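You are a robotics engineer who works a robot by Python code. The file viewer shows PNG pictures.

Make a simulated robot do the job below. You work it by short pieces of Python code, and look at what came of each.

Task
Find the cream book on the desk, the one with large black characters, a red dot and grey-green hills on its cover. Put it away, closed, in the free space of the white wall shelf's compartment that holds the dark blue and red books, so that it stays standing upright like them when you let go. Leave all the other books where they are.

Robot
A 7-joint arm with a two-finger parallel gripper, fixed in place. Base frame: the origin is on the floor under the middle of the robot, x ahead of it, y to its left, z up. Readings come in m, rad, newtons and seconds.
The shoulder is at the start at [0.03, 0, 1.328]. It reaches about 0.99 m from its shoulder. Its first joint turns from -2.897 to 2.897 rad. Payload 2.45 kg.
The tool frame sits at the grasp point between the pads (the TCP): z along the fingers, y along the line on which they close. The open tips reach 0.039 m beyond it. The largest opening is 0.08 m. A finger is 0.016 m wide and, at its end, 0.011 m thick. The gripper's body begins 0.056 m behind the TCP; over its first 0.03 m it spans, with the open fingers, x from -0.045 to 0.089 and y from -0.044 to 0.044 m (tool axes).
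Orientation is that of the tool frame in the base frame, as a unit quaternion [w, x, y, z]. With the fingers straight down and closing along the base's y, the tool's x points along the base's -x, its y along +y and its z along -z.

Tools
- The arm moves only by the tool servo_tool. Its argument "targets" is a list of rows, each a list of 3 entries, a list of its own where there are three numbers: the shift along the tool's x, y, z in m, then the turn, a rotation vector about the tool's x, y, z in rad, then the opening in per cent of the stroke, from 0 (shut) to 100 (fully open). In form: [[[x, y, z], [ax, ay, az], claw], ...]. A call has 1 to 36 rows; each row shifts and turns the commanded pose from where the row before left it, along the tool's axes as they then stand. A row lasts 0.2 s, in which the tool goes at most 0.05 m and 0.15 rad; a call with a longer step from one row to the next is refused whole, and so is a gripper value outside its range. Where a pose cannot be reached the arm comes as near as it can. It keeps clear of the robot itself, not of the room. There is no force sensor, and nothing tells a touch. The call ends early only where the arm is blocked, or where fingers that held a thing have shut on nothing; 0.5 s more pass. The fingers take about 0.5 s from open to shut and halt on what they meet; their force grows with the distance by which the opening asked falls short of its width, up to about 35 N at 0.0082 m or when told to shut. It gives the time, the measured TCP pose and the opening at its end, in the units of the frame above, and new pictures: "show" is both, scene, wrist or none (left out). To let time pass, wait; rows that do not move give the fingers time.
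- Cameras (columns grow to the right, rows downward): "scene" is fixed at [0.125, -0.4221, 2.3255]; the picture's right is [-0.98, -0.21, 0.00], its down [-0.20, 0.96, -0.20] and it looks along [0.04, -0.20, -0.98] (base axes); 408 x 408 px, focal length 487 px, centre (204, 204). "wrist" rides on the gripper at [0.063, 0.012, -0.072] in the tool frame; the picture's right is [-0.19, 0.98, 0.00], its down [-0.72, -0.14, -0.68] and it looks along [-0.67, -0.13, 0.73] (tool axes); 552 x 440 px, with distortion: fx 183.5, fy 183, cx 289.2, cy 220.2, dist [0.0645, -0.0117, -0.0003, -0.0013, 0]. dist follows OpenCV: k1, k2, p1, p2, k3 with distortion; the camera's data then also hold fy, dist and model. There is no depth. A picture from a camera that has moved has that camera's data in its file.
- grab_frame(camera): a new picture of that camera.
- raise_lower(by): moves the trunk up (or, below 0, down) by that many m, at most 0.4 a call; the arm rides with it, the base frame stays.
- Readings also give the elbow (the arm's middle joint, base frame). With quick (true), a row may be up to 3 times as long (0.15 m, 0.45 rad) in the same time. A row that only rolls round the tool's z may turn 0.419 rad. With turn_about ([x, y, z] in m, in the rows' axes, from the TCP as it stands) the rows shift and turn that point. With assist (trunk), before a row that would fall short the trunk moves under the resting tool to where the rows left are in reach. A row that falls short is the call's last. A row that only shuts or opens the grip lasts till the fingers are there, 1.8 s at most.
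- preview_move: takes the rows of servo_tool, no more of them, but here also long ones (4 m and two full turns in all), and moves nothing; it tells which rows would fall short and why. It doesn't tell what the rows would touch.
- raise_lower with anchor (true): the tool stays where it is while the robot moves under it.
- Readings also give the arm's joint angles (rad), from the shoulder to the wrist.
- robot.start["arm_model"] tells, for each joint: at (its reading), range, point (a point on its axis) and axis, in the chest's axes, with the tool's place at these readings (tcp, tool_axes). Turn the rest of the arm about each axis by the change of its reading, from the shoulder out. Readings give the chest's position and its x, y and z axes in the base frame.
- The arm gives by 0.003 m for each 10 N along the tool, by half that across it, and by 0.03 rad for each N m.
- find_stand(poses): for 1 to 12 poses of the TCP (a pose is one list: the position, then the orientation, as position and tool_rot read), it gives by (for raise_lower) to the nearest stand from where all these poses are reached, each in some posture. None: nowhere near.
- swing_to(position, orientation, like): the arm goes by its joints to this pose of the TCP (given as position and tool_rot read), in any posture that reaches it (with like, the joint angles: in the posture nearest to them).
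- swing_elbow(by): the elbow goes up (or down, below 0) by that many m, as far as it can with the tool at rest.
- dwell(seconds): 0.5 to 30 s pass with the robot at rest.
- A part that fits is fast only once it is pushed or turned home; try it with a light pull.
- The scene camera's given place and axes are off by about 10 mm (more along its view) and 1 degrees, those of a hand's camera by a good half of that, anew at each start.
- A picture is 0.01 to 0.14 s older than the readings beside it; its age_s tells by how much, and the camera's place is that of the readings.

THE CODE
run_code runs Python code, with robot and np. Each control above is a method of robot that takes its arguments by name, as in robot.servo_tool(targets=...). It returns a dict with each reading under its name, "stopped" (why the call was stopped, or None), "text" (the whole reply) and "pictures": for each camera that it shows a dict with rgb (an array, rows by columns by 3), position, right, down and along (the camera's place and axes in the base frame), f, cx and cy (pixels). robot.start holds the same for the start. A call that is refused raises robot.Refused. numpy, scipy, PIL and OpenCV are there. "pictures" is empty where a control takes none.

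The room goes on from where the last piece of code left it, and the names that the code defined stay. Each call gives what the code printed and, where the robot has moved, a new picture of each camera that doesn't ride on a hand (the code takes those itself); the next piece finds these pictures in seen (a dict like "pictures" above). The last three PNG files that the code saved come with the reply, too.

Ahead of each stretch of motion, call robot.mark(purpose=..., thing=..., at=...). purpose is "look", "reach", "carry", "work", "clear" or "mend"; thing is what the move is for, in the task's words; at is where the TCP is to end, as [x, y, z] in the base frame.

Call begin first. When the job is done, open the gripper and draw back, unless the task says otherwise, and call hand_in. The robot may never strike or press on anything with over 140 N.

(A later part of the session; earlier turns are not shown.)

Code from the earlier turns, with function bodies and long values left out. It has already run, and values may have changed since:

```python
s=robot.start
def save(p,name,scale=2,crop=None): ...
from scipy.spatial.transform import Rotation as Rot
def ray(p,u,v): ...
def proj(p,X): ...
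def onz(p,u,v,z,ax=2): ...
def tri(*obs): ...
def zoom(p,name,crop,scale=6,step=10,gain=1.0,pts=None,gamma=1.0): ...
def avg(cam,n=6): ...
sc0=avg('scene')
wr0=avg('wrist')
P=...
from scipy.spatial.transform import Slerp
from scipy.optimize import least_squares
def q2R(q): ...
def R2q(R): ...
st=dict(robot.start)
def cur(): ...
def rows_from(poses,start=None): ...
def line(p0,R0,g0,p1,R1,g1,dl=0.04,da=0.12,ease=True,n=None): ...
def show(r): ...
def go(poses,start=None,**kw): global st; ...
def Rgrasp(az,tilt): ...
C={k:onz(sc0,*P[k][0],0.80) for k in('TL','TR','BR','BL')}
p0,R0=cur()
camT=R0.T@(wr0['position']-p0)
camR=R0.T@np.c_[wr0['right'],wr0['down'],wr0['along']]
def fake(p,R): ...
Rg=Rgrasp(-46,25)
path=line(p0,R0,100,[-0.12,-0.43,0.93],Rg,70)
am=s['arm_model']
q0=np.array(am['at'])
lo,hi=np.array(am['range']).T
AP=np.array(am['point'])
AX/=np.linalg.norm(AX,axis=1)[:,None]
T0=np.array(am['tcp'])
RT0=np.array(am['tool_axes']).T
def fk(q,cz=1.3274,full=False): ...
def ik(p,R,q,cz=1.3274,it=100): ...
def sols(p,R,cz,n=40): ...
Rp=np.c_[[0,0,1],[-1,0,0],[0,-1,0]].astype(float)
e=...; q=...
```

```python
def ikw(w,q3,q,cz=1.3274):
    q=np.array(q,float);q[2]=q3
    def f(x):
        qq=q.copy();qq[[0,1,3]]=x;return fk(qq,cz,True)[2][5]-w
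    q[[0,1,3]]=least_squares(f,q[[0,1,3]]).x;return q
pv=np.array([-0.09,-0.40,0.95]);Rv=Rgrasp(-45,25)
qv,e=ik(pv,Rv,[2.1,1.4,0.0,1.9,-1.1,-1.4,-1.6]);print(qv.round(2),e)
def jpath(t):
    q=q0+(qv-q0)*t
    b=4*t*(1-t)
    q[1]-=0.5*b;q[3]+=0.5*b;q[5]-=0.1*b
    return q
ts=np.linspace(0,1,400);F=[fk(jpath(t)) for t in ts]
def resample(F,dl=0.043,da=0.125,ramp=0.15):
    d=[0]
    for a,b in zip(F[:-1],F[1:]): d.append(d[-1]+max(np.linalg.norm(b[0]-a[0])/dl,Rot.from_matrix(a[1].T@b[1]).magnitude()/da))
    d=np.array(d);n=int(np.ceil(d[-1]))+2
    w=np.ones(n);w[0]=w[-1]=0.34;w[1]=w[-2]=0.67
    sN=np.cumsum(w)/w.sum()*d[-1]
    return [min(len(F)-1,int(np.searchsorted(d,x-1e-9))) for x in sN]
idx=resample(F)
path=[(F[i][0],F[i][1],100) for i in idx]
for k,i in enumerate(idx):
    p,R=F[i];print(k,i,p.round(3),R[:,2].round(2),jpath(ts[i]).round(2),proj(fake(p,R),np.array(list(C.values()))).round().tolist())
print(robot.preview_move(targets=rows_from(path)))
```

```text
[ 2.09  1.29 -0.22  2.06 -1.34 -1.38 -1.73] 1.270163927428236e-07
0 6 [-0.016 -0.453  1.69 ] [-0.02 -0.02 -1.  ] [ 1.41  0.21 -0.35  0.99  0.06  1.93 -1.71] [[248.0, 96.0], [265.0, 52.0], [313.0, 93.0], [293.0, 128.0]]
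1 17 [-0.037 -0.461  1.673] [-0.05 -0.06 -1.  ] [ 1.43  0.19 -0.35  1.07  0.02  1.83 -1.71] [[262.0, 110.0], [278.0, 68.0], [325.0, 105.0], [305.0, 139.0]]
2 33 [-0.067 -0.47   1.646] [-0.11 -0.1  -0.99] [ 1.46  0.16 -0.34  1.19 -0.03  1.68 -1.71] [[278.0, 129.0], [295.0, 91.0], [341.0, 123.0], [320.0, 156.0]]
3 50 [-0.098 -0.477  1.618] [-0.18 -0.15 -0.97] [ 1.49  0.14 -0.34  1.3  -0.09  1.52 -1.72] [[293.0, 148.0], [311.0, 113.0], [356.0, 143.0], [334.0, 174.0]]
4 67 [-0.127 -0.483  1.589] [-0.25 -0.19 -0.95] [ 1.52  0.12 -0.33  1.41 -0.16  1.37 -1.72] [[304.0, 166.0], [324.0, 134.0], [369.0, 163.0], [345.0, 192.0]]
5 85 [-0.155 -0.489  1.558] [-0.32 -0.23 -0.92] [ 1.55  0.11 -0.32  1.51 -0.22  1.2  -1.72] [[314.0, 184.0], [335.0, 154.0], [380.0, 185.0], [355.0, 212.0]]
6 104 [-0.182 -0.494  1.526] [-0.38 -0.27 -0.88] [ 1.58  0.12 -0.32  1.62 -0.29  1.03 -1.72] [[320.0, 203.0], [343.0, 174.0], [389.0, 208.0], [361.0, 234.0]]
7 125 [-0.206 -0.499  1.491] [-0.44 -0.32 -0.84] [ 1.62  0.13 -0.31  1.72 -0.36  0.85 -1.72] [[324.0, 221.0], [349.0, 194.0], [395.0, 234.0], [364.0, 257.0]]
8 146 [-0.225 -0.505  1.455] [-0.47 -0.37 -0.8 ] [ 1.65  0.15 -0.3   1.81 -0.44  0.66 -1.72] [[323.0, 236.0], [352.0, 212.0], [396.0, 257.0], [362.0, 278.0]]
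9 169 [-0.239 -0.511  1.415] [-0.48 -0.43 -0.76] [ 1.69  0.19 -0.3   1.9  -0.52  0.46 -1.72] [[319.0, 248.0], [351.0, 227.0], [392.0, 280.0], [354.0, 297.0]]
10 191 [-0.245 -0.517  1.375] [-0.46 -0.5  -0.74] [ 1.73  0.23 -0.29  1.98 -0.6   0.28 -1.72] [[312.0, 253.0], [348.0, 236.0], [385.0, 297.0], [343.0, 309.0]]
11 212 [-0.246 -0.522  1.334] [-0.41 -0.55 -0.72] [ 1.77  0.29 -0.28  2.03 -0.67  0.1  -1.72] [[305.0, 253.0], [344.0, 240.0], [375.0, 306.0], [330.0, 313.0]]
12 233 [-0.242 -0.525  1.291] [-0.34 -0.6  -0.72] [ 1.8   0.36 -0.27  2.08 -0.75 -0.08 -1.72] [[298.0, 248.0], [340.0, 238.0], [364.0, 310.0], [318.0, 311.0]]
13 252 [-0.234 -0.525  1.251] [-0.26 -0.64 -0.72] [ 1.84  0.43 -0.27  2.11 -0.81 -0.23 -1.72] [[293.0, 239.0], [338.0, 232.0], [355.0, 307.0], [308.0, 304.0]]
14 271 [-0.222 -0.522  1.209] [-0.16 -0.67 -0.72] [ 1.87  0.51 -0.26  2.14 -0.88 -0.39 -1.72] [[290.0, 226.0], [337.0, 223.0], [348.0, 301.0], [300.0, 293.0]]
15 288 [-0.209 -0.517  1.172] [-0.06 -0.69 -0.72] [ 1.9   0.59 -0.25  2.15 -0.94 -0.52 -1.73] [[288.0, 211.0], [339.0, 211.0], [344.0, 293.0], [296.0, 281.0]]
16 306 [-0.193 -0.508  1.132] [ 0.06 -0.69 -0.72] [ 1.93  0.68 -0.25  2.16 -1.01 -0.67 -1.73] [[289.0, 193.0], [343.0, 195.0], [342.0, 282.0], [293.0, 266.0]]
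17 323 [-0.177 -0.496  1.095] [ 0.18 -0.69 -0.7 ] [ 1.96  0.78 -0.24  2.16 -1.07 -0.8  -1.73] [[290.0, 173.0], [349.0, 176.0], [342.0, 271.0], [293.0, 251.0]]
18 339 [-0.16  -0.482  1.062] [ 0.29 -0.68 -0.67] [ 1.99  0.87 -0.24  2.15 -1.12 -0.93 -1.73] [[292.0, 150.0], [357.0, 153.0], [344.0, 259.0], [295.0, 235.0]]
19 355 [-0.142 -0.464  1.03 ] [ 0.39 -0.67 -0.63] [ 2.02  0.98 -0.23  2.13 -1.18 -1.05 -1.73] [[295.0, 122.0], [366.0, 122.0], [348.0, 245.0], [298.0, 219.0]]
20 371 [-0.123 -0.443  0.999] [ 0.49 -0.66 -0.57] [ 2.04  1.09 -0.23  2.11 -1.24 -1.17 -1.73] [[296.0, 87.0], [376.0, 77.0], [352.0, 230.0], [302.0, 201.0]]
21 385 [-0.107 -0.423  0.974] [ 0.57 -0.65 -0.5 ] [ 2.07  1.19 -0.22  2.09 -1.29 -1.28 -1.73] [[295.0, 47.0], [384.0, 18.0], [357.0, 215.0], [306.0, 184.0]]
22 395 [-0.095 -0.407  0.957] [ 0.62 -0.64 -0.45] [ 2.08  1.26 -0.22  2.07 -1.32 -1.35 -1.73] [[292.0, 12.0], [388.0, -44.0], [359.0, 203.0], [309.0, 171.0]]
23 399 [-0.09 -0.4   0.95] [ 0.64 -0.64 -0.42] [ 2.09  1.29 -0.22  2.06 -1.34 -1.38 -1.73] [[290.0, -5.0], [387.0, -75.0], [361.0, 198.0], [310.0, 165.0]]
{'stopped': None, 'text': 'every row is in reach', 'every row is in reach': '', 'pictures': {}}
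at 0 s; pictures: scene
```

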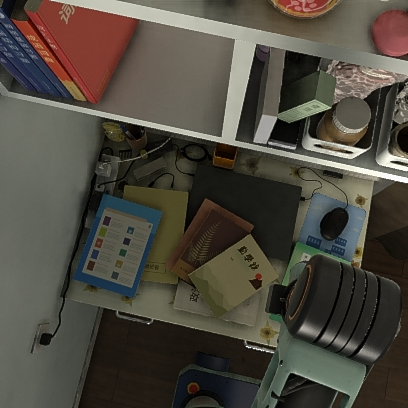

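```python
pv=np.array([-0.16,-0.45,0.94]);Rv=Rgrasp(-45,25)
qv,e=ik(pv,Rv,[2.1,1.4,0.0,1.9,-1.1,-1.4,-1.6]);print(qv.round(2),e)
def optpath(qa,qb,ref,wj=0.03,wr=0.15,cz=1.3274):
    def jp(t,x):
        x=x.reshape(3,7);return qa+(qb-qa)*t+sum(x[k]*np.sin((k+1)*np.pi*t) for k in range(3))
    def f(x):
        r=[]
        for t in np.linspace(0,1,15)[1:-1]:
            p,R=fk(jp(t,x),cz);pr,Rr=ref(t)
            r+=list(p-pr)+list(wr*Rot.from_matrix(R@Rr.T).as_rotvec())
        return np.r_[r,(wj*x.reshape(3,7)*np.array([[1],[4],[9]])).ravel()]
    x=least_squares(f,np.zeros(21)).x
    return lambda t:jp(t,x)
sl=Slerp([0,1],Rot.from_matrix([R0,Rv]))
jp=optpath(q0,qv,lambda t:(p0+(pv-p0)*t,sl(t).as_matrix()),wj=0.12,wr=0.08)
F=[fk(jp(t)) for t in ts];idx=resample(F)
path=[(F[i][0],F[i][1],100) for i in idx]
for k,i in enumerate(idx):
    p,R=F[i];print(k,i,p.round(3),R[:,2].round(2),jp(ts[i]).round(2),fk(jp(ts[i]),full=True)[2][5].round(2),proj(fake(p,R),np.array(list(C.values()))).round().tolist())
print(robot.preview_move(targets=rows_from(path))['text'])
```

```text
[ 2.14  1.32 -0.24  1.81 -1.43 -1.36 -1.52] 7.96310908519138e-07
0 8 [-0.01  -0.452  1.686] [-0.   -0.02 -1.  ] [ 1.41  0.2  -0.33  1.01  0.07  1.92 -1.71] [-0.01 -0.45  1.89] [[245.0, 90.0], [262.0, 45.0], [312.0, 89.0], [291.0, 125.0]]
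1 23 [-0.018 -0.456  1.659] [-0.02 -0.05 -1.  ] [ 1.43  0.15 -0.3   1.15  0.04  1.79 -1.7 ] [-0.01 -0.45  1.86] [[253.0, 95.0], [272.0, 50.0], [321.0, 93.0], [299.0, 129.0]]
2 45 [-0.026 -0.458  1.617] [-0.04 -0.1  -0.99] [ 1.45  0.09 -0.25  1.34 -0.    1.61 -1.69] [-0.02 -0.44  1.82] [[264.0, 103.0], [284.0, 58.0], [333.0, 102.0], [309.0, 137.0]]
3 66 [-0.032 -0.458  1.575] [-0.08 -0.15 -0.99] [ 1.48  0.04 -0.21  1.52 -0.05  1.42 -1.68] [-0.02 -0.43  1.78] [[274.0, 112.0], [296.0, 68.0], [344.0, 113.0], [318.0, 148.0]]
4 87 [-0.037 -0.456  1.533] [-0.12 -0.21 -0.97] [ 1.5   0.   -0.17  1.68 -0.1   1.24 -1.67] [-0.01 -0.41  1.73] [[283.0, 123.0], [308.0, 80.0], [355.0, 126.0], [327.0, 160.0]]
5 108 [-0.043 -0.455  1.492] [-0.16 -0.27 -0.95] [ 1.53 -0.03 -0.14  1.83 -0.16  1.05 -1.65] [-0.01 -0.4   1.69] [[292.0, 134.0], [319.0, 93.0], [366.0, 141.0], [334.0, 173.0]]
6 129 [-0.051 -0.454  1.451] [-0.2  -0.33 -0.92] [ 1.57 -0.03 -0.11  1.97 -0.22  0.86 -1.64] [-0.01 -0.39  1.64] [[299.0, 145.0], [329.0, 106.0], [374.0, 157.0], [340.0, 187.0]]
7 151 [-0.061 -0.454  1.409] [-0.23 -0.39 -0.89] [ 1.61 -0.02 -0.08  2.09 -0.3   0.66 -1.62] [-0.01 -0.37  1.59] [[303.0, 155.0], [337.0, 119.0], [381.0, 175.0], [343.0, 201.0]]
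8 172 [-0.071 -0.454  1.368] [-0.24 -0.44 -0.87] [ 1.65  0.01 -0.07  2.19 -0.38  0.48 -1.6 ] [-0.02 -0.36  1.55] [[305.0, 163.0], [342.0, 129.0], [384.0, 190.0], [343.0, 214.0]]
9 193 [-0.081 -0.454  1.328] [-0.22 -0.48 -0.85] [ 1.69  0.06 -0.06  2.27 -0.46  0.29 -1.59] [-0.04 -0.36  1.5 ] [[305.0, 167.0], [345.0, 136.0], [384.0, 202.0], [340.0, 223.0]]
10 214 [-0.089 -0.454  1.286] [-0.19 -0.52 -0.83] [ 1.74  0.14 -0.06  2.33 -0.56  0.1  -1.57] [-0.05 -0.35  1.46] [[302.0, 168.0], [346.0, 138.0], [382.0, 211.0], [335.0, 228.0]]
11 236 [-0.097 -0.453  1.243] [-0.13 -0.55 -0.82] [ 1.79  0.23 -0.07  2.37 -0.66 -0.08 -1.55] [-0.07 -0.34  1.41] [[299.0, 164.0], [347.0, 135.0], [379.0, 216.0], [329.0, 229.0]]
12 257 [-0.104 -0.454  1.203] [-0.05 -0.57 -0.82] [ 1.85  0.34 -0.09  2.39 -0.76 -0.26 -1.54] [-0.09 -0.34  1.37] [[296.0, 157.0], [349.0, 129.0], [378.0, 218.0], [325.0, 228.0]]
13 279 [-0.111 -0.456  1.161] [ 0.04 -0.6  -0.8 ] [ 1.9   0.48 -0.11  2.37 -0.87 -0.44 -1.53] [-0.12 -0.33  1.32] [[295.0, 148.0], [354.0, 120.0], [378.0, 220.0], [322.0, 225.0]]
14 302 [-0.12  -0.461  1.119] [ 0.15 -0.62 -0.77] [ 1.95  0.63 -0.13  2.32 -0.98 -0.62 -1.52] [-0.15 -0.33  1.28] [[296.0, 138.0], [361.0, 112.0], [379.0, 223.0], [321.0, 222.0]]
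15 324 [-0.13  -0.466  1.079] [ 0.26 -0.64 -0.72] [ 2.    0.78 -0.15  2.24 -1.09 -0.79 -1.52] [-0.18 -0.34  1.23] [[298.0, 130.0], [368.0, 107.0], [379.0, 229.0], [321.0, 220.0]]
16 344 [-0.14  -0.47   1.042] [ 0.36 -0.66 -0.66] [ 2.04  0.92 -0.18  2.15 -1.18 -0.95 -1.52] [-0.21 -0.34  1.18] [[299.0, 124.0], [373.0, 106.0], [376.0, 235.0], [319.0, 218.0]]
17 364 [-0.149 -0.469  1.005] [ 0.46 -0.67 -0.58] [ 2.08  1.07 -0.2   2.03 -1.27 -1.1  -1.52] [-0.24 -0.33  1.12] [[298.0, 115.0], [372.0, 105.0], [368.0, 239.0], [316.0, 214.0]]
18 382 [-0.156 -0.463  0.971] [ 0.56 -0.66 -0.51] [ 2.11  1.2  -0.22  1.92 -1.35 -1.23 -1.52] [-0.27 -0.33  1.07] [[295.0, 102.0], [365.0, 100.0], [359.0, 239.0], [312.0, 207.0]]
19 394 [-0.159 -0.455  0.949] [ 0.62 -0.65 -0.45] [ 2.13  1.29 -0.23  1.84 -1.41 -1.32 -1.52] [-0.28 -0.32  1.04] [[292.0, 89.0], [358.0, 91.0], [351.0, 234.0], [309.0, 199.0]]
20 399 [-0.16 -0.45  0.94] [ 0.64 -0.64 -0.42] [ 2.14  1.32 -0.24  1.81 -1.43 -1.36 -1.52] [-0.29 -0.32  1.03] [[291.0, 82.0], [354.0, 85.0], [348.0, 232.0], [308.0, 195.0]]
every row is in reach
at 0 s; pictures: scene
```

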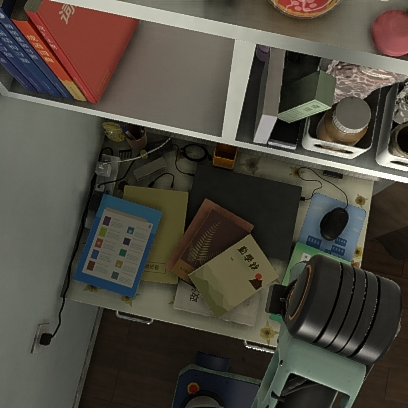

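```python
Fa=F[:303];Fb=F[302:]
pa=[(Fa[i][0],Fa[i][1],100) for i in resample(Fa)]
print(robot.preview_move(targets=rows_from(pa))['text'])
robot.mark(purpose='reach',thing='cream book',at=[-0.16,-0.45,0.94])
r=go(pa)
wr1=avg('wrist');sc1=avg('scene');st1=dict(st)
zoom(wr1,'a.png',(0,0,552,440),2.2,step=20,gain=1.4)
zoom(wr1,'b.png',(250,80,420,260),6,gain=1.6)
```

```text
every row is in reach
{'stopped': None, 'time_s': 4.1, 'position': [-0.1185, -0.4589, 1.122], 'tool_rot': [-0.005, -0.243, 0.908, -0.341], 'width': 0.0801, 'joint angles': [2.435, 0.656, 0.412, 2.33, -0.721, -0.382, -1.941], 'elbow': [-0.1709, -0.1922, 1.6284], 'chest position': [0.0012, 0.0006, 1.3275]}
err [0.001  0.0021 0.0031] [-0.0002 -0.0025  0.0012]
at 4 s; pictures: scene, a.png, b.png
```

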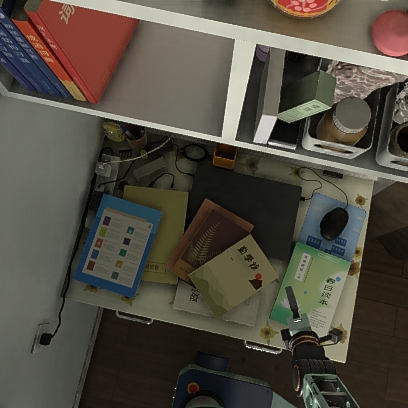

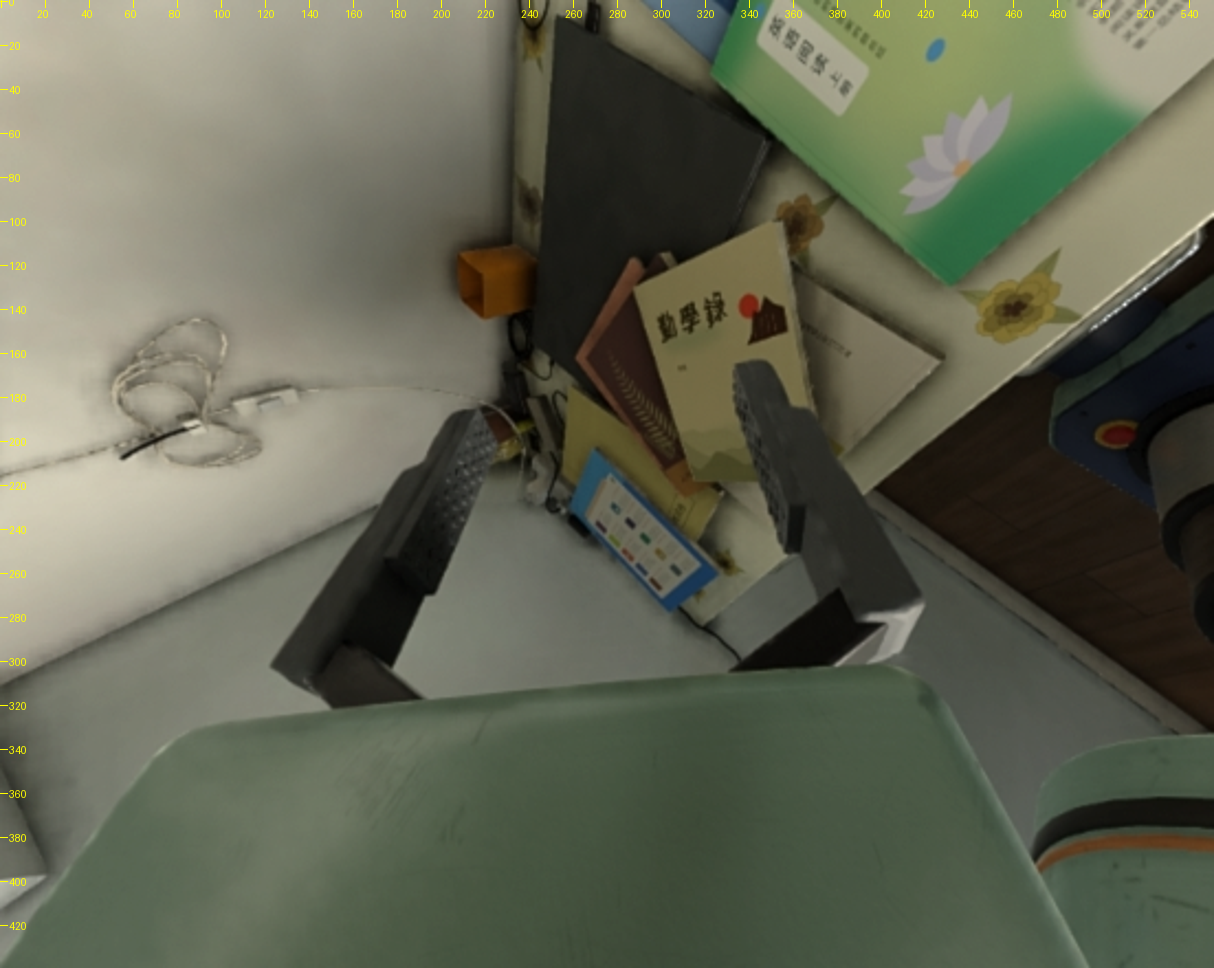

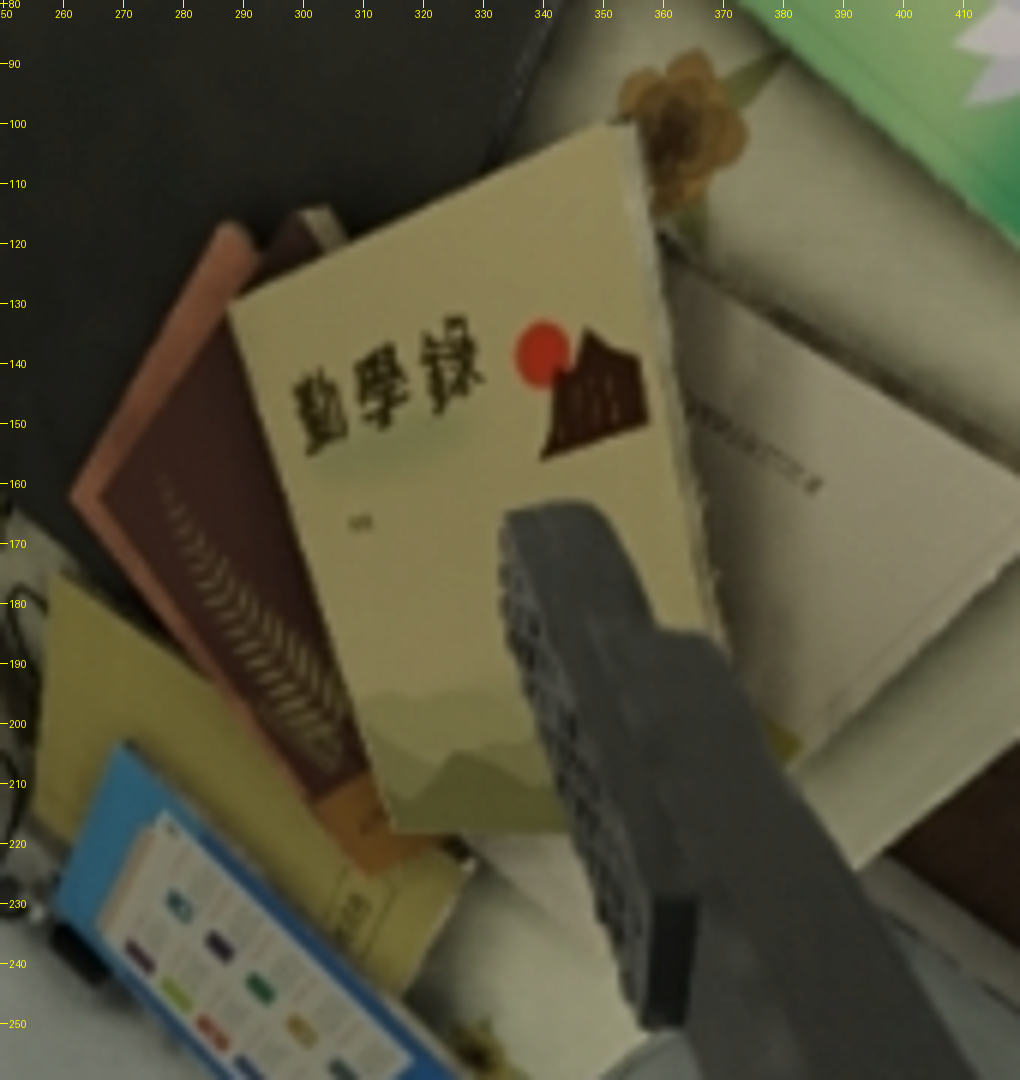

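```python
views={'s':sc0,'w0':wr0,'w1':wr1}
O={k:{'s':a,'w0':b} for k,(a,b) in P.items()}
for k,v in {'TL':(287.3,130.2),'TR':(350.5,100),'BL':(314.5,218.3),'dot':(340,138.7),'brownTL':(260.8,162),'brownTR':(286.5,116),'whiteBR':(429,162),'lapTR':(252.3,5.5),'flower':(460.5,139.5),'blueTR':(269.5,203),'blueBR':(326.5,260),'blueBL':(303.5,277.5)}.items(): O[k]['w1']=v
O['greenTL']={'s':(296.8,241.5),'w0':(215.5,30.5),'w1':(322.5,33)}
O['greenBL']={'s':(268.5,317),'w0':(285.5,29),'w1':(431,129)}
def corr(p,x):
    M=np.c_[p['right'],p['down'],p['along']];c=dict(p);c['position']=p['position']+M@x[:3]
    M=M@Rot.from_rotvec(x[3:6]).as_matrix();c['right'],c['down'],c['along']=M.T;return c
def BA(extra=None,verbose=True):
    names=[k for k in O if len(O[k])>1]
    X0=np.array([tri(*[(views[v],*uv) for v,uv in O[k].items()])[0] for k in names])
    def cams(x): return {v:corr(p,x[:6] if v[0]=='s' else x[6:12]) for v,p in views.items()}
    def f(x):
        cs=cams(x);X=x[12:].reshape(-1,3);r=[]
        for v,c in cs.items():
            ii=[i for i,k in enumerate(names) if v in O[k]]
            if ii: r+=list(((proj(c,X[ii])-np.array([O[names[i]][v] for i in ii]))/0.6).ravel())
        r+=list(x[:12]/np.array([.008,.008,.015,.015,.015,.015,.004,.004,.007,.009,.009,.009]))
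        if extra: r+=list(extra(dict(zip(names,X))))
        return np.array(r)
    sol=least_squares(f,np.r_[np.zeros(12),X0.ravel()],loss='soft_l1',x_scale=0.01)
    x=sol.x;cs=cams(x);X=dict(zip(names,x[12:].reshape(-1,3)))
    sd=np.sqrt(np.diag(np.linalg.inv(sol.jac.T@sol.jac)))
    if verbose:
        print('scene',x[:6].round(4),sd[:6].round(4));print('wrist',x[6:12].round(4),sd[6:12].round(4))
        for i,k in enumerate(names): print(k,X[k].round(4),sd[12+3*i:15+3*i].round(4),{v:(proj(cs[v],X[k])[0]-uv).round(1).tolist() for v,uv in O[k].items()})
    return x[:12],cs,X
xc,cs,X=BA()
```

```text
scene [ 0.01   -0.0044  0.0109  0.0021  0.008  -0.0076] [0.0071 0.0066 0.009  0.0045 0.0035 0.006 ]
wrist [0.0031 0.0003 0.0013 0.0026 0.0023 0.0009] [0.0047 0.0033 0.0066 0.003  0.0043 0.0059]
TL [ 0.0108 -0.6726  0.8277] [0.0058 0.0035 0.0063] {'s': [0.1, 0.0], 'w0': [-0.1, 0.1], 'w1': [0.0, 0.0]}
TR [-0.0996 -0.5632  0.834 ] [0.0057 0.004  0.0071] {'s': [-0.1, 0.1], 'w0': [-0.0, 0.0], 'w1': [-0.0, -0.0]}
BR [ 0.0563 -0.4026  0.8055] [0.0061 0.0043 0.0183] {'s': [-0.0, 0.2], 'w0': [-0.2, 0.0]}
BL [ 0.1703 -0.51    0.8299] [0.0061 0.0035 0.0064] {'s': [-0.0, -0.1], 'w0': [0.2, -0.2], 'w1': [-0.0, 0.0]}
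dot [-0.0392 -0.5503  0.8288] [0.0058 0.0038 0.0068] {'s': [0.1, 0.0], 'w0': [0.0, 0.1], 'w1': [0.0, -0.0]}
brownTL [ 0.169  -0.761   0.7954] [0.0061 0.0033 0.0062] {'s': [-0.2, 0.0], 'w0': [-0.3, -0.2], 'w1': [0.0, 0.1]}
brownTR [ 0.0008 -0.7053  0.7978] [0.0058 0.0037 0.0065] {'s': [0.2, -0.2], 'w0': [0.1, 0.0], 'w1': [0.1, 0.1]}
brownBL [ 0.2454 -0.5202  0.788 ] [0.0069 0.0039 0.017 ] {'s': [0.1, -0.2], 'w0': [0.4, -0.0]}
whiteBR [-0.0612 -0.4024  0.7639] [0.006  0.0045 0.0081] {'s': [0.0, -0.1], 'w0': [0.2, -0.0], 'w1': [-0.0, -0.0]}
whiteBL [ 0.1943 -0.403   0.7778] [0.0067 0.0041 0.0175] {'s': [0.0, -0.1], 'w0': [0.2, -0.0]}
lapTR [-0.1281 -0.8679  0.775 ] [0.0059 0.0046 0.0063] {'s': [0.0, 0.2], 'w0': [-0.5, -0.1], 'w1': [0.1, 0.1]}
flower [-0.1063 -0.3929  0.754 ] [0.006  0.0047 0.009 ] {'s': [0.0, -0.3], 'w0': [-0.0, 0.0], 'w1': [0.1, 0.1]}
blueTR [ 0.2939 -0.688   0.7965] [0.0065 0.0032 0.0065] {'s': [-0.0, 0.3], 'w0': [-0.2, 0.4], 'w1': [-0.1, -0.2]}
blueBR [ 0.3162 -0.4092  0.7992] [0.0066 0.0037 0.0068] {'s': [-0.1, 0.3], 'w0': [-0.4, 0.0], 'w1': [-0.1, -0.1]}
blueTL [ 0.4887 -0.7062  0.7923] [0.0089 0.0046 0.0165] {'s': [0.1, -0.1], 'w0': [0.3, -0.0]}
blueBL [ 0.5131 -0.4258  0.7983] [0.0073 0.0037 0.0072] {'s': [-0.0, 0.2], 'w0': [-0.1, 0.1], 'w1': [-0.1, -0.1]}
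divL [ 0.1409 -0.7181  1.5098] [0.0062 0.0046 0.006 ] {'s': [-0.1, 0.1], 'w0': [-0.1, -0.0]}
divR [ 0.1163 -0.718   1.5092] [0.006  0.0047 0.0061] {'s': [0.1, -0.1], 'w0': [0.1, 0.0]}
redbot [ 0.3669 -0.7305  1.5119] [0.0077 0.0043 0.0056] {'s': [-0.1, 0.1], 'w0': [-0.3, -0.0]}
shelfcorner [ 0.5269 -0.7221  1.5074] [0.009  0.0044 0.0056] {'s': [0.1, -0.2], 'w0': [0.6, 0.0]}
boxtopL [ 0.085  -0.7218  1.6325] [0.0059 0.005  0.005 ] {'s': [0.2, -0.1], 'w0': [0.1, 0.1]}
boxtopR [ 0.0628 -0.7242  1.6321] [0.0058 0.0051 0.005 ] {'s': [-0.1, 0.1], 'w0': [-0.1, -0.0]}
greenTL [-0.144  -0.688   0.7759] [0.0058 0.0044 0.0072] {'s': [-0.2, -0.2], 'w0': [0.6, -0.1], 'w1': [-0.1, -0.2]}
greenBL [-0.1019 -0.4382  0.761 ] [0.006  0.0045 0.0087] {'s': [-0.1, 0.1], 'w0': [-0.1, -0.0], 'w1': [-0.0, -0.0]}
at 4 s; pictures: none, as the robot has not moved
```

```python
ct=corr(fake(np.zeros(3),np.eye(3)),xc[6:])
zoom(wr0,'a.png',(110,150,440,340),3.8,gain=1.6)
zoom(sc1,'b.png',(250,270,370,408),8,gain=1.6)
for n,(u,v),y in [('Ltip near',(216.5,186),-.04),('Ltip far',(226,200),-.04),('Lbase near',(178,254.5),-.04),('Lbase far',(196.5,269),-.04),('Rtip near',(333.5,165),.04),('Rbase near',(358,229),.04),('Rbase far',(356.5,250.5),.04)]:
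    print(n,onz(ct,u,v,y,1).round(4))
for n,(u,v) in [('Rtip in',(333.5,165)),('Rtip out',(349,164)),('Rstep in',(359,184)),('Rstep out',(367,186)),('Rknuckle',(419,272)),('Lknuckle',(123,302))]:
    print(n,onz(ct,u,v,0.008,0).round(4))
```

```text
Ltip near [ 0.0091 -0.04    0.0274]
Ltip far [-0.0033 -0.04    0.0294]
Lbase near [ 0.0099 -0.04   -0.0249]
Lbase far [-0.0031 -0.04   -0.0236]
Rtip near [-0.0193  0.04    0.0809]
Rbase near [-0.0196  0.04    0.0025]
Rbase far [-0.0391  0.04    0.0021]
Rtip in [0.008  0.0319 0.03  ]
Rtip out [0.008  0.0401 0.0278]
Rstep in [0.008  0.04   0.0068]
Rstep out [0.008  0.0429 0.004 ]
Rknuckle [ 0.008   0.0432 -0.0417]
Lknuckle [ 0.008  -0.0533 -0.0414]
at 4 s; pictures: a.png, b.png
```

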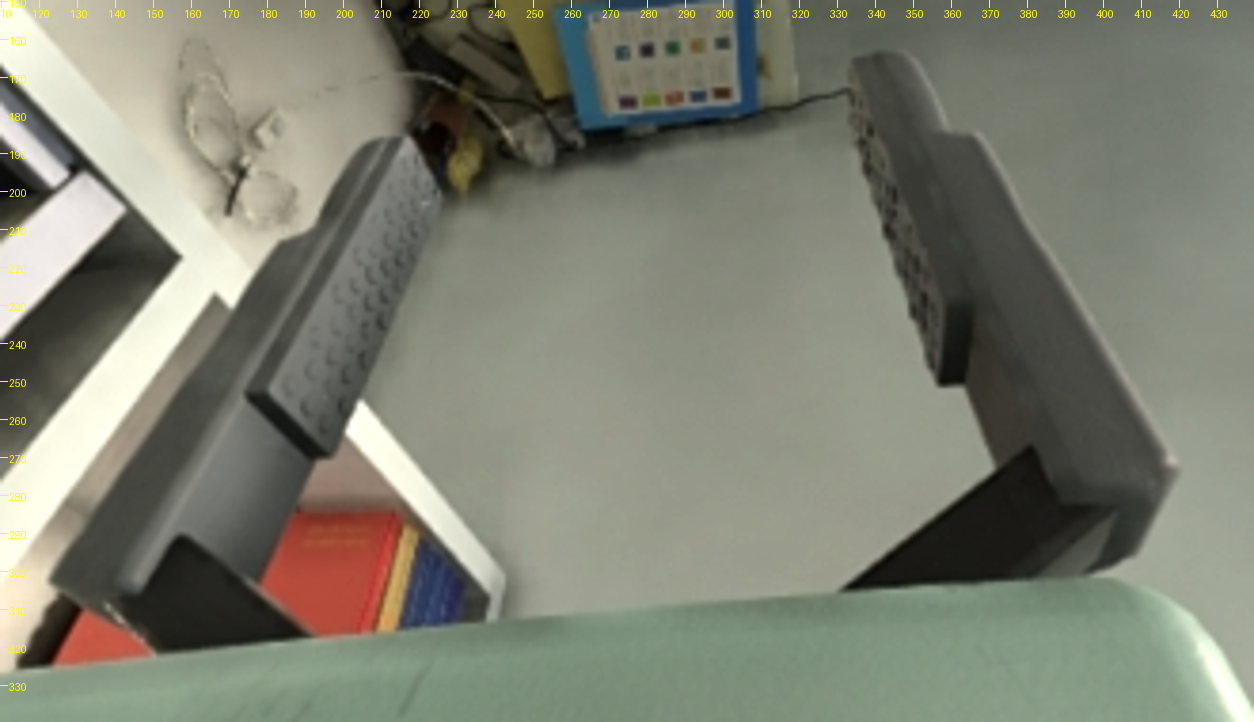

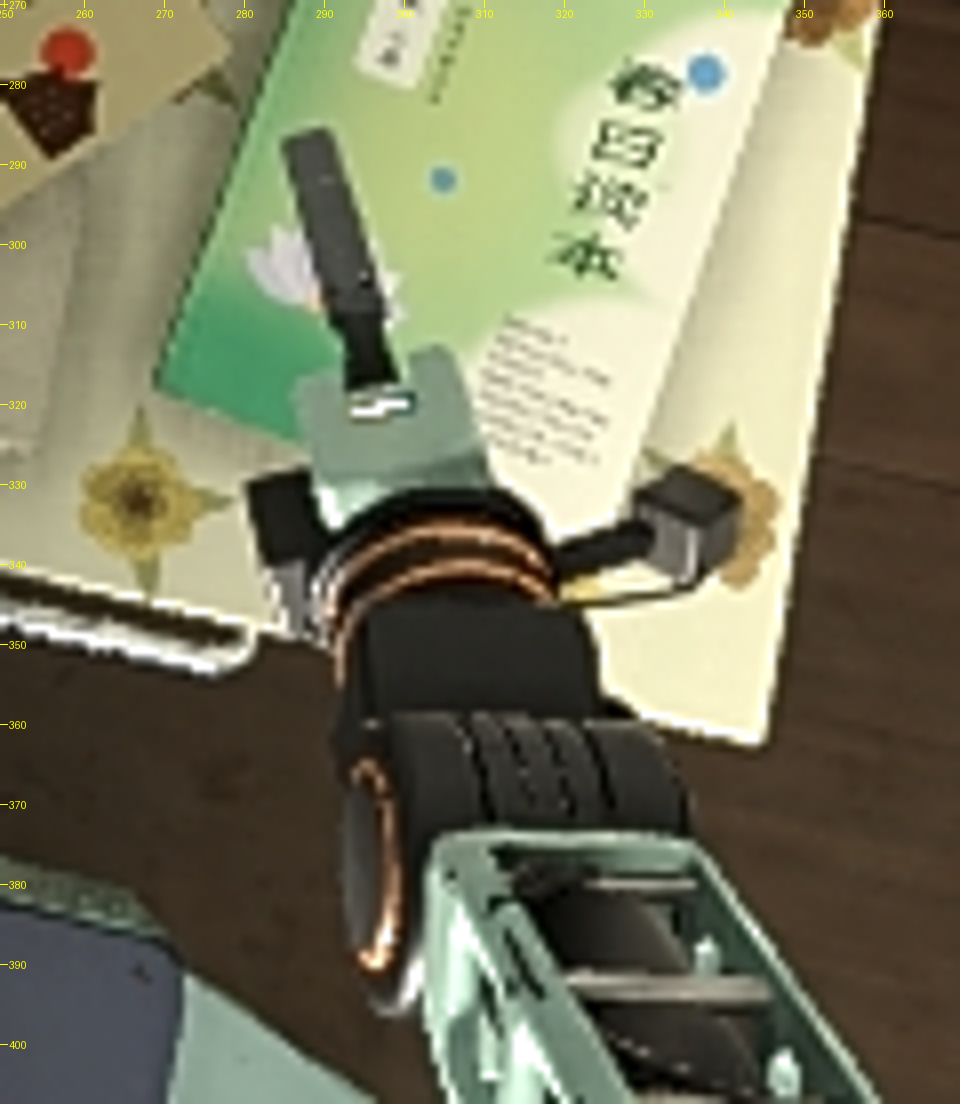

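```python
camT=np.array([0.063,0.012,-0.072])
ct0=fake(np.zeros(3),np.eye(3))
FO=np.array([(216.5,186),(226,200),(178,254.5),(196.5,269),(333.5,165),(358,229),(356.5,250.5)])
def BA(extra=None,verbose=True):
    names=[k for k in O if len(O[k])>1]
    X0=np.array([tri(*[(views[v],*uv) for v,uv in O[k].items()])[0] for k in names])
    def cams(x): return {v:corr(p,x[:6] if v[0]=='s' else x[6:12]) for v,p in views.items()}
    def fing(x):
        xh,zt,zb=x[12:15]+[0.007,0.038,-0.02]
        FP=np.array([(xh,-.04,zt),(-xh,-.04,zt),(xh,-.04,zb),(-xh,-.04,zb),(xh,.04,zt),(xh,.04,zb),(-xh,.04,zb)])
        return proj(corr(ct0,x[6:12]),FP)-FO
    def f(x):
        cs=cams(x);X=x[15:].reshape(-1,3);r=[]
        for v,c in cs.items():
            ii=[i for i,k in enumerate(names) if v in O[k]]
            if ii: r+=list(((proj(c,X[ii])-np.array([O[names[i]][v] for i in ii]))/0.6).ravel())
        r+=list(x[:15]/np.array([.008,.008,.015,.015,.015,.015,.005,.005,.007,.009,.009,.009,.001,.001,.01]))
        r+=list(fing(x).ravel()/1.0)
        if extra: r+=list(extra(dict(zip(names,X))))
        return np.array(r)
    sol=least_squares(f,np.r_[np.zeros(15),X0.ravel()],loss='soft_l1',x_scale=0.01)
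    x=sol.x;cs=cams(x);X=dict(zip(names,x[15:].reshape(-1,3)))
    sd=np.sqrt(np.diag(np.linalg.inv(sol.jac.T@sol.jac)))
    print('scene',x[:6].round(4),sd[:6].round(4));print('wrist',x[6:12].round(4),sd[6:12].round(4));print('fing',x[12:15].round(4),fing(x).round(1).tolist())
    if verbose:
        for i,k in enumerate(names): print(k,X[k].round(4),sd[15+3*i:18+3*i].round(4),{v:(proj(cs[v],X[k])[0]-uv).round(1).tolist() for v,uv in O[k].items()})
    return x[:12],cs,X
xc,cs,X=BA()
BRp=X['TR']+X['BL']-X['TL'];M=(X['TR']+BRp)/2;e=X['BL']-X['TL'];az=np.degrees(np.arctan2(e[1],e[0]))-90
print(M,az,np.linalg.norm(e),np.linalg.norm(X['TR']-X['TL']))
Rpre=Rgrasp(az,3);ppre=M-0.10*Rgrasp(az,0)[:,2];ppre[2]=0.84
p,R=cur();pb=line(p,R,100,ppre,Rpre,62,dl=0.043,da=0.125)
print(ppre,len(pb),robot.preview_move(targets=rows_from(pb+[(M-[0,0,0.008],Rgrasp(az,0),62)]))['text'])
q=np.array(st['joint angles'])
for a,b,g in pb:
    q,e=ik(a,b,q);print(q.round(2),round(e,4))
```

```text
scene [ 0.0095  0.0011  0.0059  0.0045  0.0111 -0.0059] [0.0039 0.0054 0.0064 0.0036 0.0027 0.0048]
wrist [ 0.0104 -0.0029 -0.0038  0.0023 -0.0044 -0.0005] [0.0004 0.001  0.0012 0.0024 0.0029 0.004 ]
fing [-0.0001 -0.0002 -0.0003] [[0.2, -0.9], [-0.6, 0.8], [1.4, -1.2], [-0.9, 0.3], [0.0, -0.5], [0.1, 0.9], [-0.0, -0.1]]
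TL [ 0.0054 -0.6718  0.8242] [0.0022 0.0022 0.0037] {'s': [0.1, 0.0], 'w0': [-0.1, 0.1], 'w1': [0.1, 0.0]}
TR [-0.1055 -0.5616  0.8292] [0.0018 0.002  0.0045] {'s': [-0.1, 0.1], 'w0': [-0.1, -0.0], 'w1': [0.0, -0.0]}
BR [ 0.0519 -0.4003  0.8023] [0.0029 0.0021 0.0175] {'s': [-0.0, 0.2], 'w0': [-0.3, 0.0]}
BL [ 0.1663 -0.5085  0.8263] [0.0031 0.0016 0.0037] {'s': [-0.0, -0.2], 'w0': [0.2, -0.2], 'w1': [-0.0, 0.0]}
dot [-0.0445 -0.5487  0.8243] [0.0022 0.0017 0.0041] {'s': [0.1, 0.0], 'w0': [-0.1, 0.1], 'w1': [0.0, 0.0]}
brownTL [ 0.1641 -0.7608  0.7933] [0.003  0.0024 0.004 ] {'s': [-0.1, 0.0], 'w0': [-0.2, -0.2], 'w1': [0.0, 0.1]}
brownTR [-0.0047 -0.7046  0.7945] [0.0023 0.0024 0.004 ] {'s': [0.3, -0.2], 'w0': [0.1, 0.0], 'w1': [0.1, 0.1]}
brownBL [ 0.2415 -0.519   0.7852] [0.0043 0.0026 0.016 ] {'s': [0.1, -0.2], 'w0': [0.4, -0.0]}
whiteBR [-0.0663 -0.4     0.7588] [0.0026 0.0016 0.0057] {'s': [-0.0, -0.1], 'w0': [0.2, -0.1], 'w1': [-0.0, 0.0]}
whiteBL [ 0.1905 -0.4012  0.7747] [0.0039 0.0022 0.0165] {'s': [0.0, -0.1], 'w0': [0.2, -0.0]}
lapTR [-0.1348 -0.8679  0.772 ] [0.0017 0.0036 0.0038] {'s': [0.0, 0.2], 'w0': [-0.4, 0.1], 'w1': [0.1, 0.1]}
flower [-0.1116 -0.3904  0.7489] [0.0024 0.0017 0.0069] {'s': [-0.0, -0.4], 'w0': [-0.1, -0.0], 'w1': [0.2, 0.1]}
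blueTR [ 0.2898 -0.6876  0.7947] [0.0037 0.0023 0.0043] {'s': [0.0, 0.3], 'w0': [-0.2, 0.4], 'w1': [-0.0, -0.2]}
blueBR [ 0.3129 -0.4076  0.796 ] [0.0037 0.002  0.0042] {'s': [-0.1, 0.3], 'w0': [-0.3, 0.0], 'w1': [-0.1, -0.1]}
blueTL [ 0.4851 -0.7062  0.7909] [0.0069 0.0043 0.0156] {'s': [0.1, -0.1], 'w0': [0.4, 0.0]}
blueBL [ 0.5102 -0.4248  0.7963] [0.0046 0.0024 0.0049] {'s': [0.0, 0.2], 'w0': [-0.0, 0.1], 'w1': [-0.1, -0.1]}
divL [ 0.1379 -0.7157  1.5096] [0.0032 0.004  0.004 ] {'s': [-0.2, 0.1], 'w0': [-0.2, -0.1]}
divR [ 0.1131 -0.7157  1.5088] [0.0029 0.0041 0.0041] {'s': [0.1, -0.0], 'w0': [0.1, 0.0]}
redbot [ 0.3647 -0.7282  1.5127] [0.0052 0.0038 0.0036] {'s': [-0.2, 0.2], 'w0': [-0.5, -0.1]}
shelfcorner [ 0.525  -0.7199  1.5085] [0.0066 0.0038 0.0038] {'s': [0.1, -0.2], 'w0': [0.4, 0.0]}
boxtopL [ 0.0817 -0.7189  1.6336] [0.0027 0.0042 0.0024] {'s': [0.2, -0.1], 'w0': [0.1, 0.1]}
boxtopR [ 0.0593 -0.7214  1.6332] [0.0025 0.0044 0.0025] {'s': [-0.0, 0.0], 'w0': [-0.0, -0.0]}
greenTL [-0.1503 -0.6869  0.7722] [0.0016 0.003  0.0048] {'s': [-0.2, -0.1], 'w0': [0.6, -0.0], 'w1': [-0.1, -0.2]}
greenBL [-0.1073 -0.4359  0.7561] [0.0023 0.0016 0.0066] {'s': [-0.1, 0.1], 'w0': [-0.2, -0.1], 'w1': [-0.0, 0.0]}
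[-0.02504443 -0.47993233  0.83029332] -44.57791820302837 0.22919919349674214 0.15646103444627932
[-0.09627409 -0.40974447  0.84      ] 10 every row is in reach
[ 2.45  0.69  0.42  2.33 -0.75 -0.42 -1.95] 0.0
[ 2.51  0.8   0.42  2.32 -0.83 -0.51 -1.98] 0.0
[ 2.57  0.95  0.42  2.28 -0.96 -0.61 -2.  ] 0.0
[ 2.64  1.1   0.42  2.22 -1.13 -0.67 -2.  ] 0.0
[ 2.69  1.25  0.41  2.13 -1.32 -0.73 -1.95] 0.0
[ 2.72  1.39  0.39  2.02 -1.51 -0.81 -1.88] 0.0
[ 2.72  1.52  0.36  1.89 -1.68 -0.91 -1.8 ] 0.0
[ 2.71  1.64  0.33  1.74 -1.82 -1.03 -1.72] 0.0
[ 2.7   1.74  0.31  1.61 -1.91 -1.13 -1.66] 0.0
[ 2.69  1.77  0.3   1.56 -1.93 -1.17 -1.65] 0.0
at 4 s; pictures: scene
```

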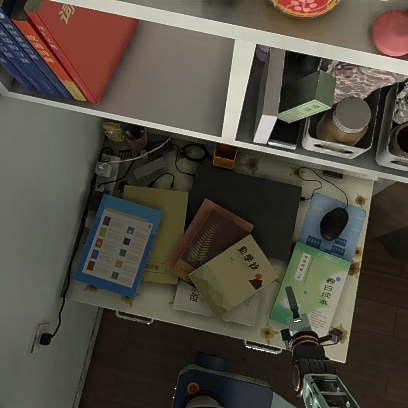

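```python
robot.mark(purpose='reach',thing='cream book',at=[float(a) for a in ppre])
r=go(pb)
wr2=avg('wrist');sc2=avg('scene');st2=dict(st)
zoom(wr2,'a.png',(0,0,552,440),2.2,step=20,gain=1.4)
zoom(wr2,'b.png',(220,0,420,200),5.5,gain=1.6)
```

```text
{'stopped': None, 'time_s': 6.7, 'position': [-0.0952, -0.4089, 0.8361], 'tool_rot': [0.266, -0.281, 0.67, -0.634], 'width': 0.0507, 'joint angles': [2.571, 1.752, 0.19, 1.552, -1.794, -1.293, -1.686], 'elbow': [-0.2938, -0.2178, 1.2164], 'chest position': [0.0009, 0.0002, 1.3276]}
err [ 0.0011  0.0008 -0.0039] [0.002  0.0019 0.0016]
at 7 s; pictures: scene, a.png, b.png
```

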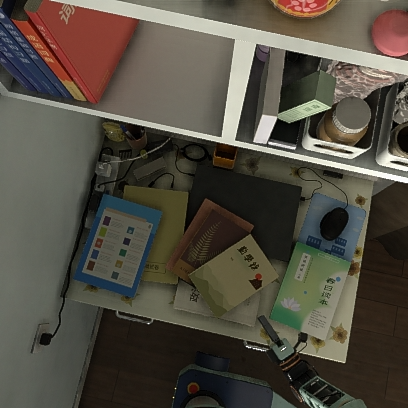

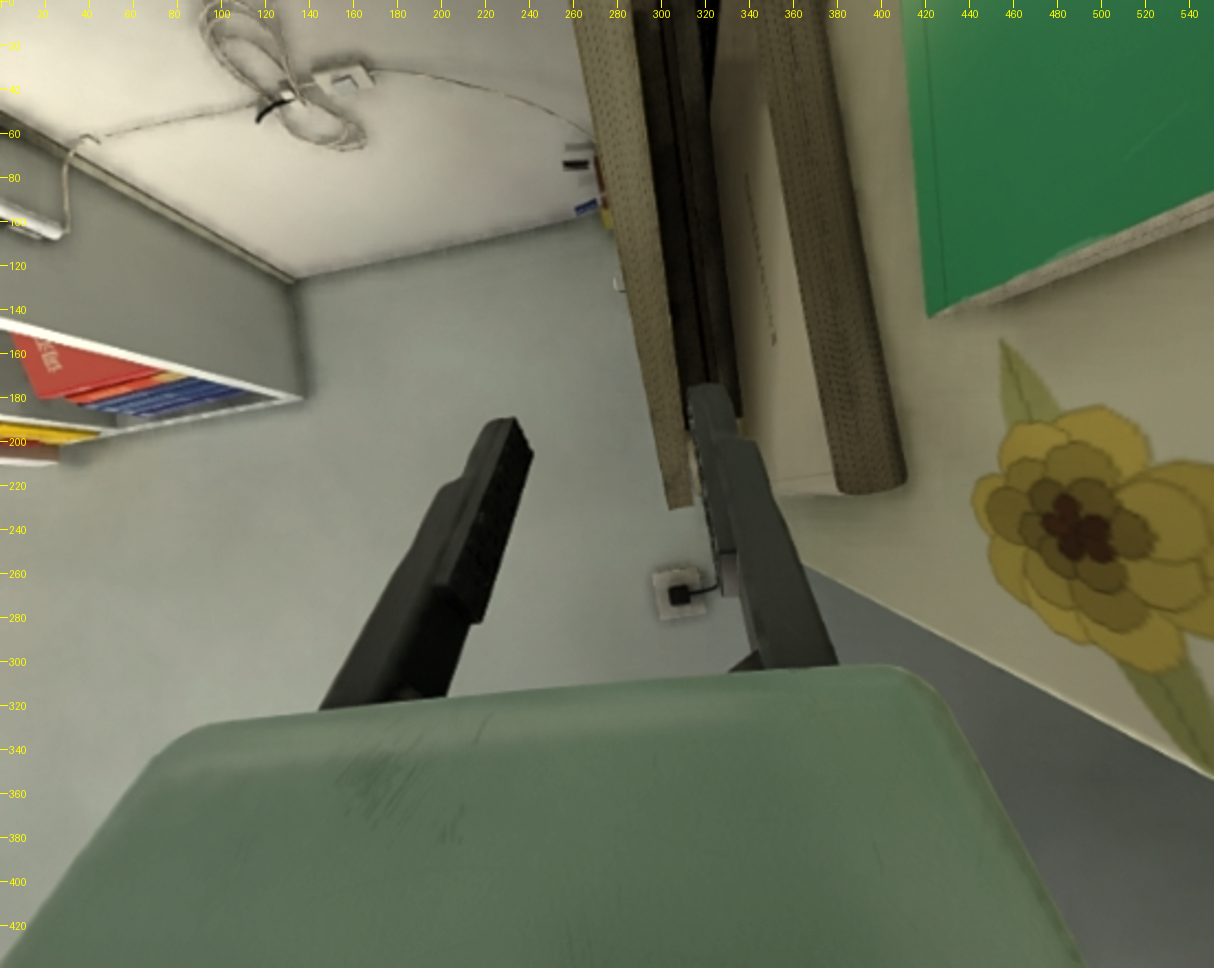

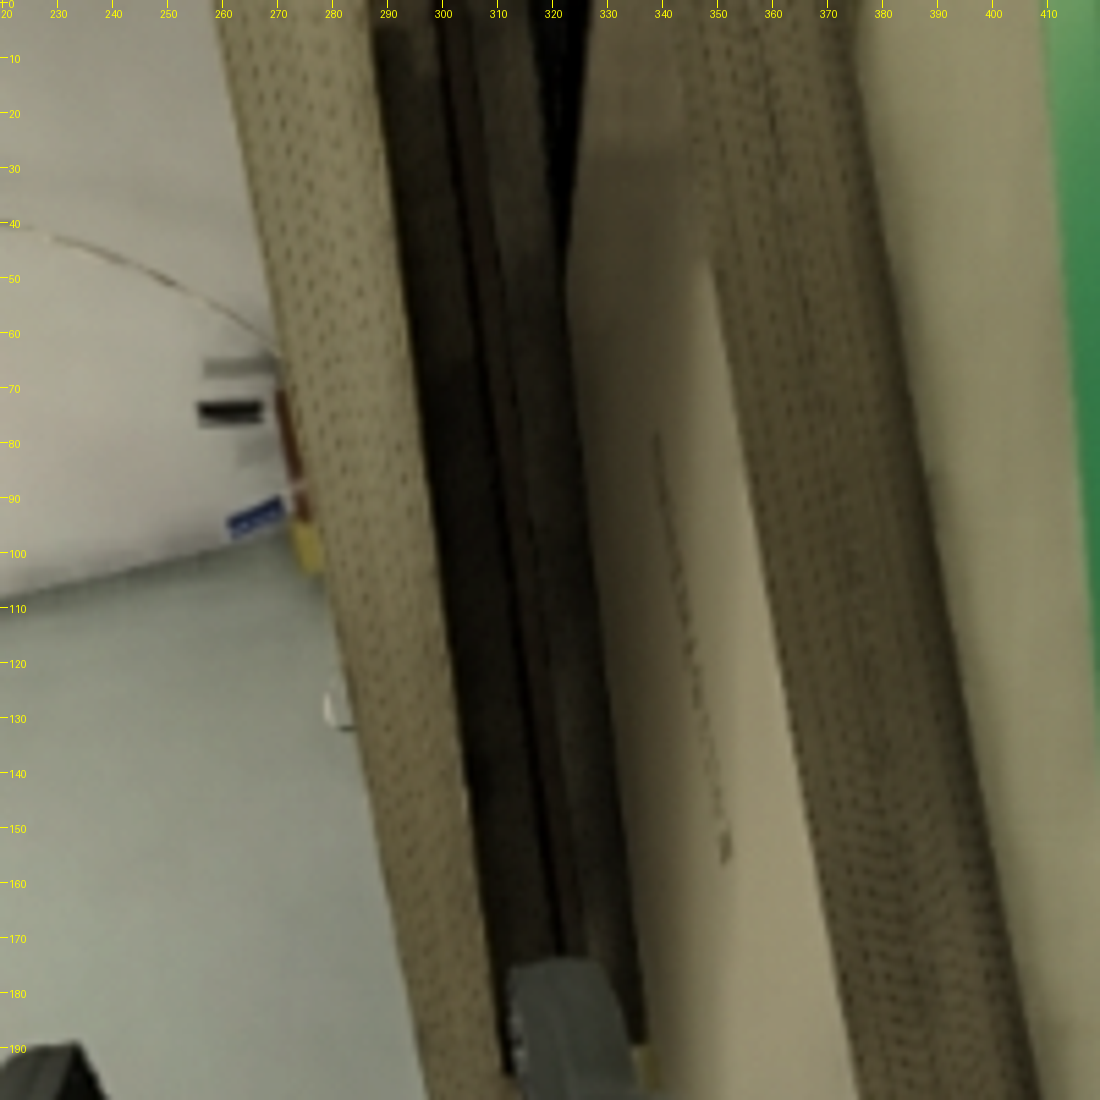

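```python
views['w2']=wr2
for k,v in {'BR':(303.3,230.5),'flower':(489,240),'greenBL':(421,144),'whiteBR':(379.5,223)}.items(): O[k]['w2']=v
O['whiteBR']['w1']=(426,163)
def rect(X):
    return np.r_[(X['TL']+X['BR']-X['TR']-X['BL'])/0.001,(X['TL']-X['BL'])@(X['TR']-X['TL'])/0.23/0.001]
xc,cs,X=BA(rect)
M=(X['TR']+X['BR'])/2;e=X['BL']-X['TL']+X['BR']-X['TR'];az=np.degrees(np.arctan2(e[1],e[0]))-90
print(M,az,np.linalg.norm(e)/2,np.linalg.norm(X['TR']-X['TL']))
n=Rgrasp(az,0)[:,2];ex=Rgrasp(az,0)[:,0]
def onpl(c,u,v,P0,n):
    o,d=ray(c,u,v);return o+d*((P0-o)@n)/(d@n)
for uv in [(258.7,0),(286.6,0),(269.3,60),(294.3,60),(285,140),(304,140),(303.3,230.5),(314.3,229)]:
    Q=onpl(cs['w2'],*uv,M,n);print(uv,Q.round(4),((Q-M)@ex).round(3))
print(cs['w2']['position'])
print('maroon TR',onz(cs['w1'],299,114.5,0.809),'BL',onz(cs['w1'],311,225,0.809),'TL',onz(cs['w1'],266,162,0.809))
zoom(wr2,'b.png',(250,0,420,260),4.5,gain=1.6,gamma=0.5)
```

```text
scene [ 0.0111 -0.0013  0.0031  0.0026  0.0092 -0.0003] [0.0038 0.0054 0.0061 0.0036 0.0024 0.0045]
wrist [ 0.0107 -0.0028 -0.0045 -0.0006 -0.0062  0.0065] [0.0004 0.0011 0.0012 0.0019 0.0028 0.0035]
fing [-0.0001 -0.0005 -0.0009] [[0.2, -0.6], [-0.6, 0.9], [1.9, -0.4], [-0.4, 0.9], [-0.5, -1.1], [-0.3, 0.7], [-0.2, -0.4]]
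TL [ 0.0069 -0.67    0.8252] [0.0018 0.0017 0.0033] {'s': [0.1, -0.0], 'w0': [-0.3, 0.2], 'w1': [-0.2, 0.6]}
TR [-0.1038 -0.5607  0.8238] [0.0014 0.0017 0.0033] {'s': [-0.2, -0.3], 'w0': [-0.6, -0.0], 'w1': [0.8, -0.1]}
BR [ 0.0562 -0.3984  0.8242] [0.0023 0.0012 0.001 ] {'s': [-0.3, 0.3], 'w0': [-0.1, 1.2], 'w2': [-0.1, 0.0]}
BL [ 0.1677 -0.5076  0.826 ] [0.0023 0.0015 0.0031] {'s': [0.3, -0.1], 'w0': [0.0, -0.5], 'w1': [0.3, -0.2]}
dot [-0.0428 -0.5471  0.8232] [0.0018 0.0017 0.0038] {'s': [0.1, -0.2], 'w0': [-0.4, -0.1], 'w1': [0.2, 0.2]}
brownTL [ 0.1652 -0.7601  0.793 ] [0.0025 0.0023 0.0038] {'s': [-0.1, 0.0], 'w0': [-0.3, -0.2], 'w1': [0.1, 0.2]}
brownTR [-0.0037 -0.703   0.7938] [0.0019 0.0023 0.0039] {'s': [0.3, -0.2], 'w0': [-0.1, -0.0], 'w1': [0.2, 0.3]}
brownBL [ 0.244  -0.5181  0.7867] [0.0037 0.0025 0.0157] {'s': [0.1, -0.2], 'w0': [0.4, -0.0]}
whiteBR [-0.0629 -0.3979  0.7684] [0.0022 0.0012 0.0008] {'s': [0.1, -0.2], 'w0': [-0.0, 0.0], 'w1': [1.1, 1.4], 'w2': [-0.0, -0.3]}
whiteBL [ 0.1935 -0.3999  0.7776] [0.0033 0.0021 0.0162] {'s': [0.0, -0.1], 'w0': [0.2, -0.0]}
lapTR [-0.1347 -0.8656  0.7704] [0.0014 0.0035 0.0038] {'s': [0.0, 0.2], 'w0': [-0.7, 0.0], 'w1': [0.1, 0.1]}
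flower [-0.1089 -0.3863  0.746 ] [0.0021 0.0014 0.0016] {'s': [-0.2, -0.1], 'w0': [-0.0, -0.3], 'w1': [0.9, 0.7], 'w2': [-0.0, -0.2]}
blueTR [ 0.2915 -0.6873  0.7953] [0.0031 0.0022 0.0041] {'s': [0.0, 0.3], 'w0': [-0.2, 0.4], 'w1': [-0.0, -0.2]}
blueBR [ 0.3161 -0.4069  0.7977] [0.003 0.002 0.004] {'s': [-0.1, 0.3], 'w0': [-0.3, 0.0], 'w1': [-0.1, -0.1]}
blueTL [ 0.4872 -0.7071  0.7912] [0.0063 0.0042 0.0153] {'s': [0.1, -0.1], 'w0': [0.4, 0.0]}
blueBL [ 0.5133 -0.4251  0.7992] [0.0038 0.0025 0.0048] {'s': [0.0, 0.2], 'w0': [0.0, 0.1], 'w1': [-0.2, -0.2]}
divL [ 0.1374 -0.7171  1.5091] [0.003 0.004 0.004] {'s': [-0.2, 0.1], 'w0': [-0.2, -0.1]}
divR [ 0.1125 -0.7169  1.5082] [0.0028 0.004  0.0041] {'s': [0.0, -0.0], 'w0': [0.0, 0.0]}
redbot [ 0.3649 -0.7307  1.5131] [0.005  0.0037 0.0036] {'s': [-0.2, 0.2], 'w0': [-0.4, -0.0]}
shelfcorner [ 0.5257 -0.7232  1.5095] [0.0063 0.0037 0.0037] {'s': [0.1, -0.2], 'w0': [0.5, 0.0]}
boxtopL [ 0.0807 -0.7204  1.6333] [0.0026 0.0042 0.0025] {'s': [0.2, -0.1], 'w0': [0.1, 0.1]}
boxtopR [ 0.0582 -0.7227  1.6328] [0.0024 0.0044 0.0025] {'s': [-0.0, 0.0], 'w0': [-0.0, -0.0]}
greenTL [-0.1495 -0.6845  0.7712] [0.0013 0.0027 0.0044] {'s': [-0.1, -0.2], 'w0': [0.3, -0.2], 'w1': [-0.1, -0.0]}
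greenBL [-0.1048 -0.4319  0.7598] [0.0016 0.0009 0.0009] {'s': [-0.0, 0.5], 'w0': [-0.1, -0.4], 'w1': [0.1, 1.5], 'w2': [-0.0, -0.2]}
[-0.02381857 -0.4795108   0.82399497] -44.65591434456284 0.22821968729099107 0.15558793101381632
(258.7, 0) [-0.0848 -0.5413  0.8202] 0.087
(286.6, 0) [-0.0826 -0.539   0.804 ] 0.084
(269.3, 60) [-0.0667 -0.5229  0.8213] 0.061
(294.3, 60) [-0.0642 -0.5204  0.8043] 0.058
(285, 140) [-0.029  -0.4848  0.8223] 0.007
(304, 140) [-0.0263 -0.482   0.8054] 0.004
(303.3, 230.5) [ 0.0564 -0.3983  0.824 ] -0.114
(314.3, 229) [ 0.0571 -0.3977  0.809 ] -0.115
[-0.19468549 -0.40560912  0.81550324]
maroon TR [-0.03033377 -0.66132547  0.809     ] BL [ 0.21963958 -0.51039782  0.809     ] TL [ 0.13618298 -0.72674637  0.809     ]
at 7 s; pictures: b.png
```

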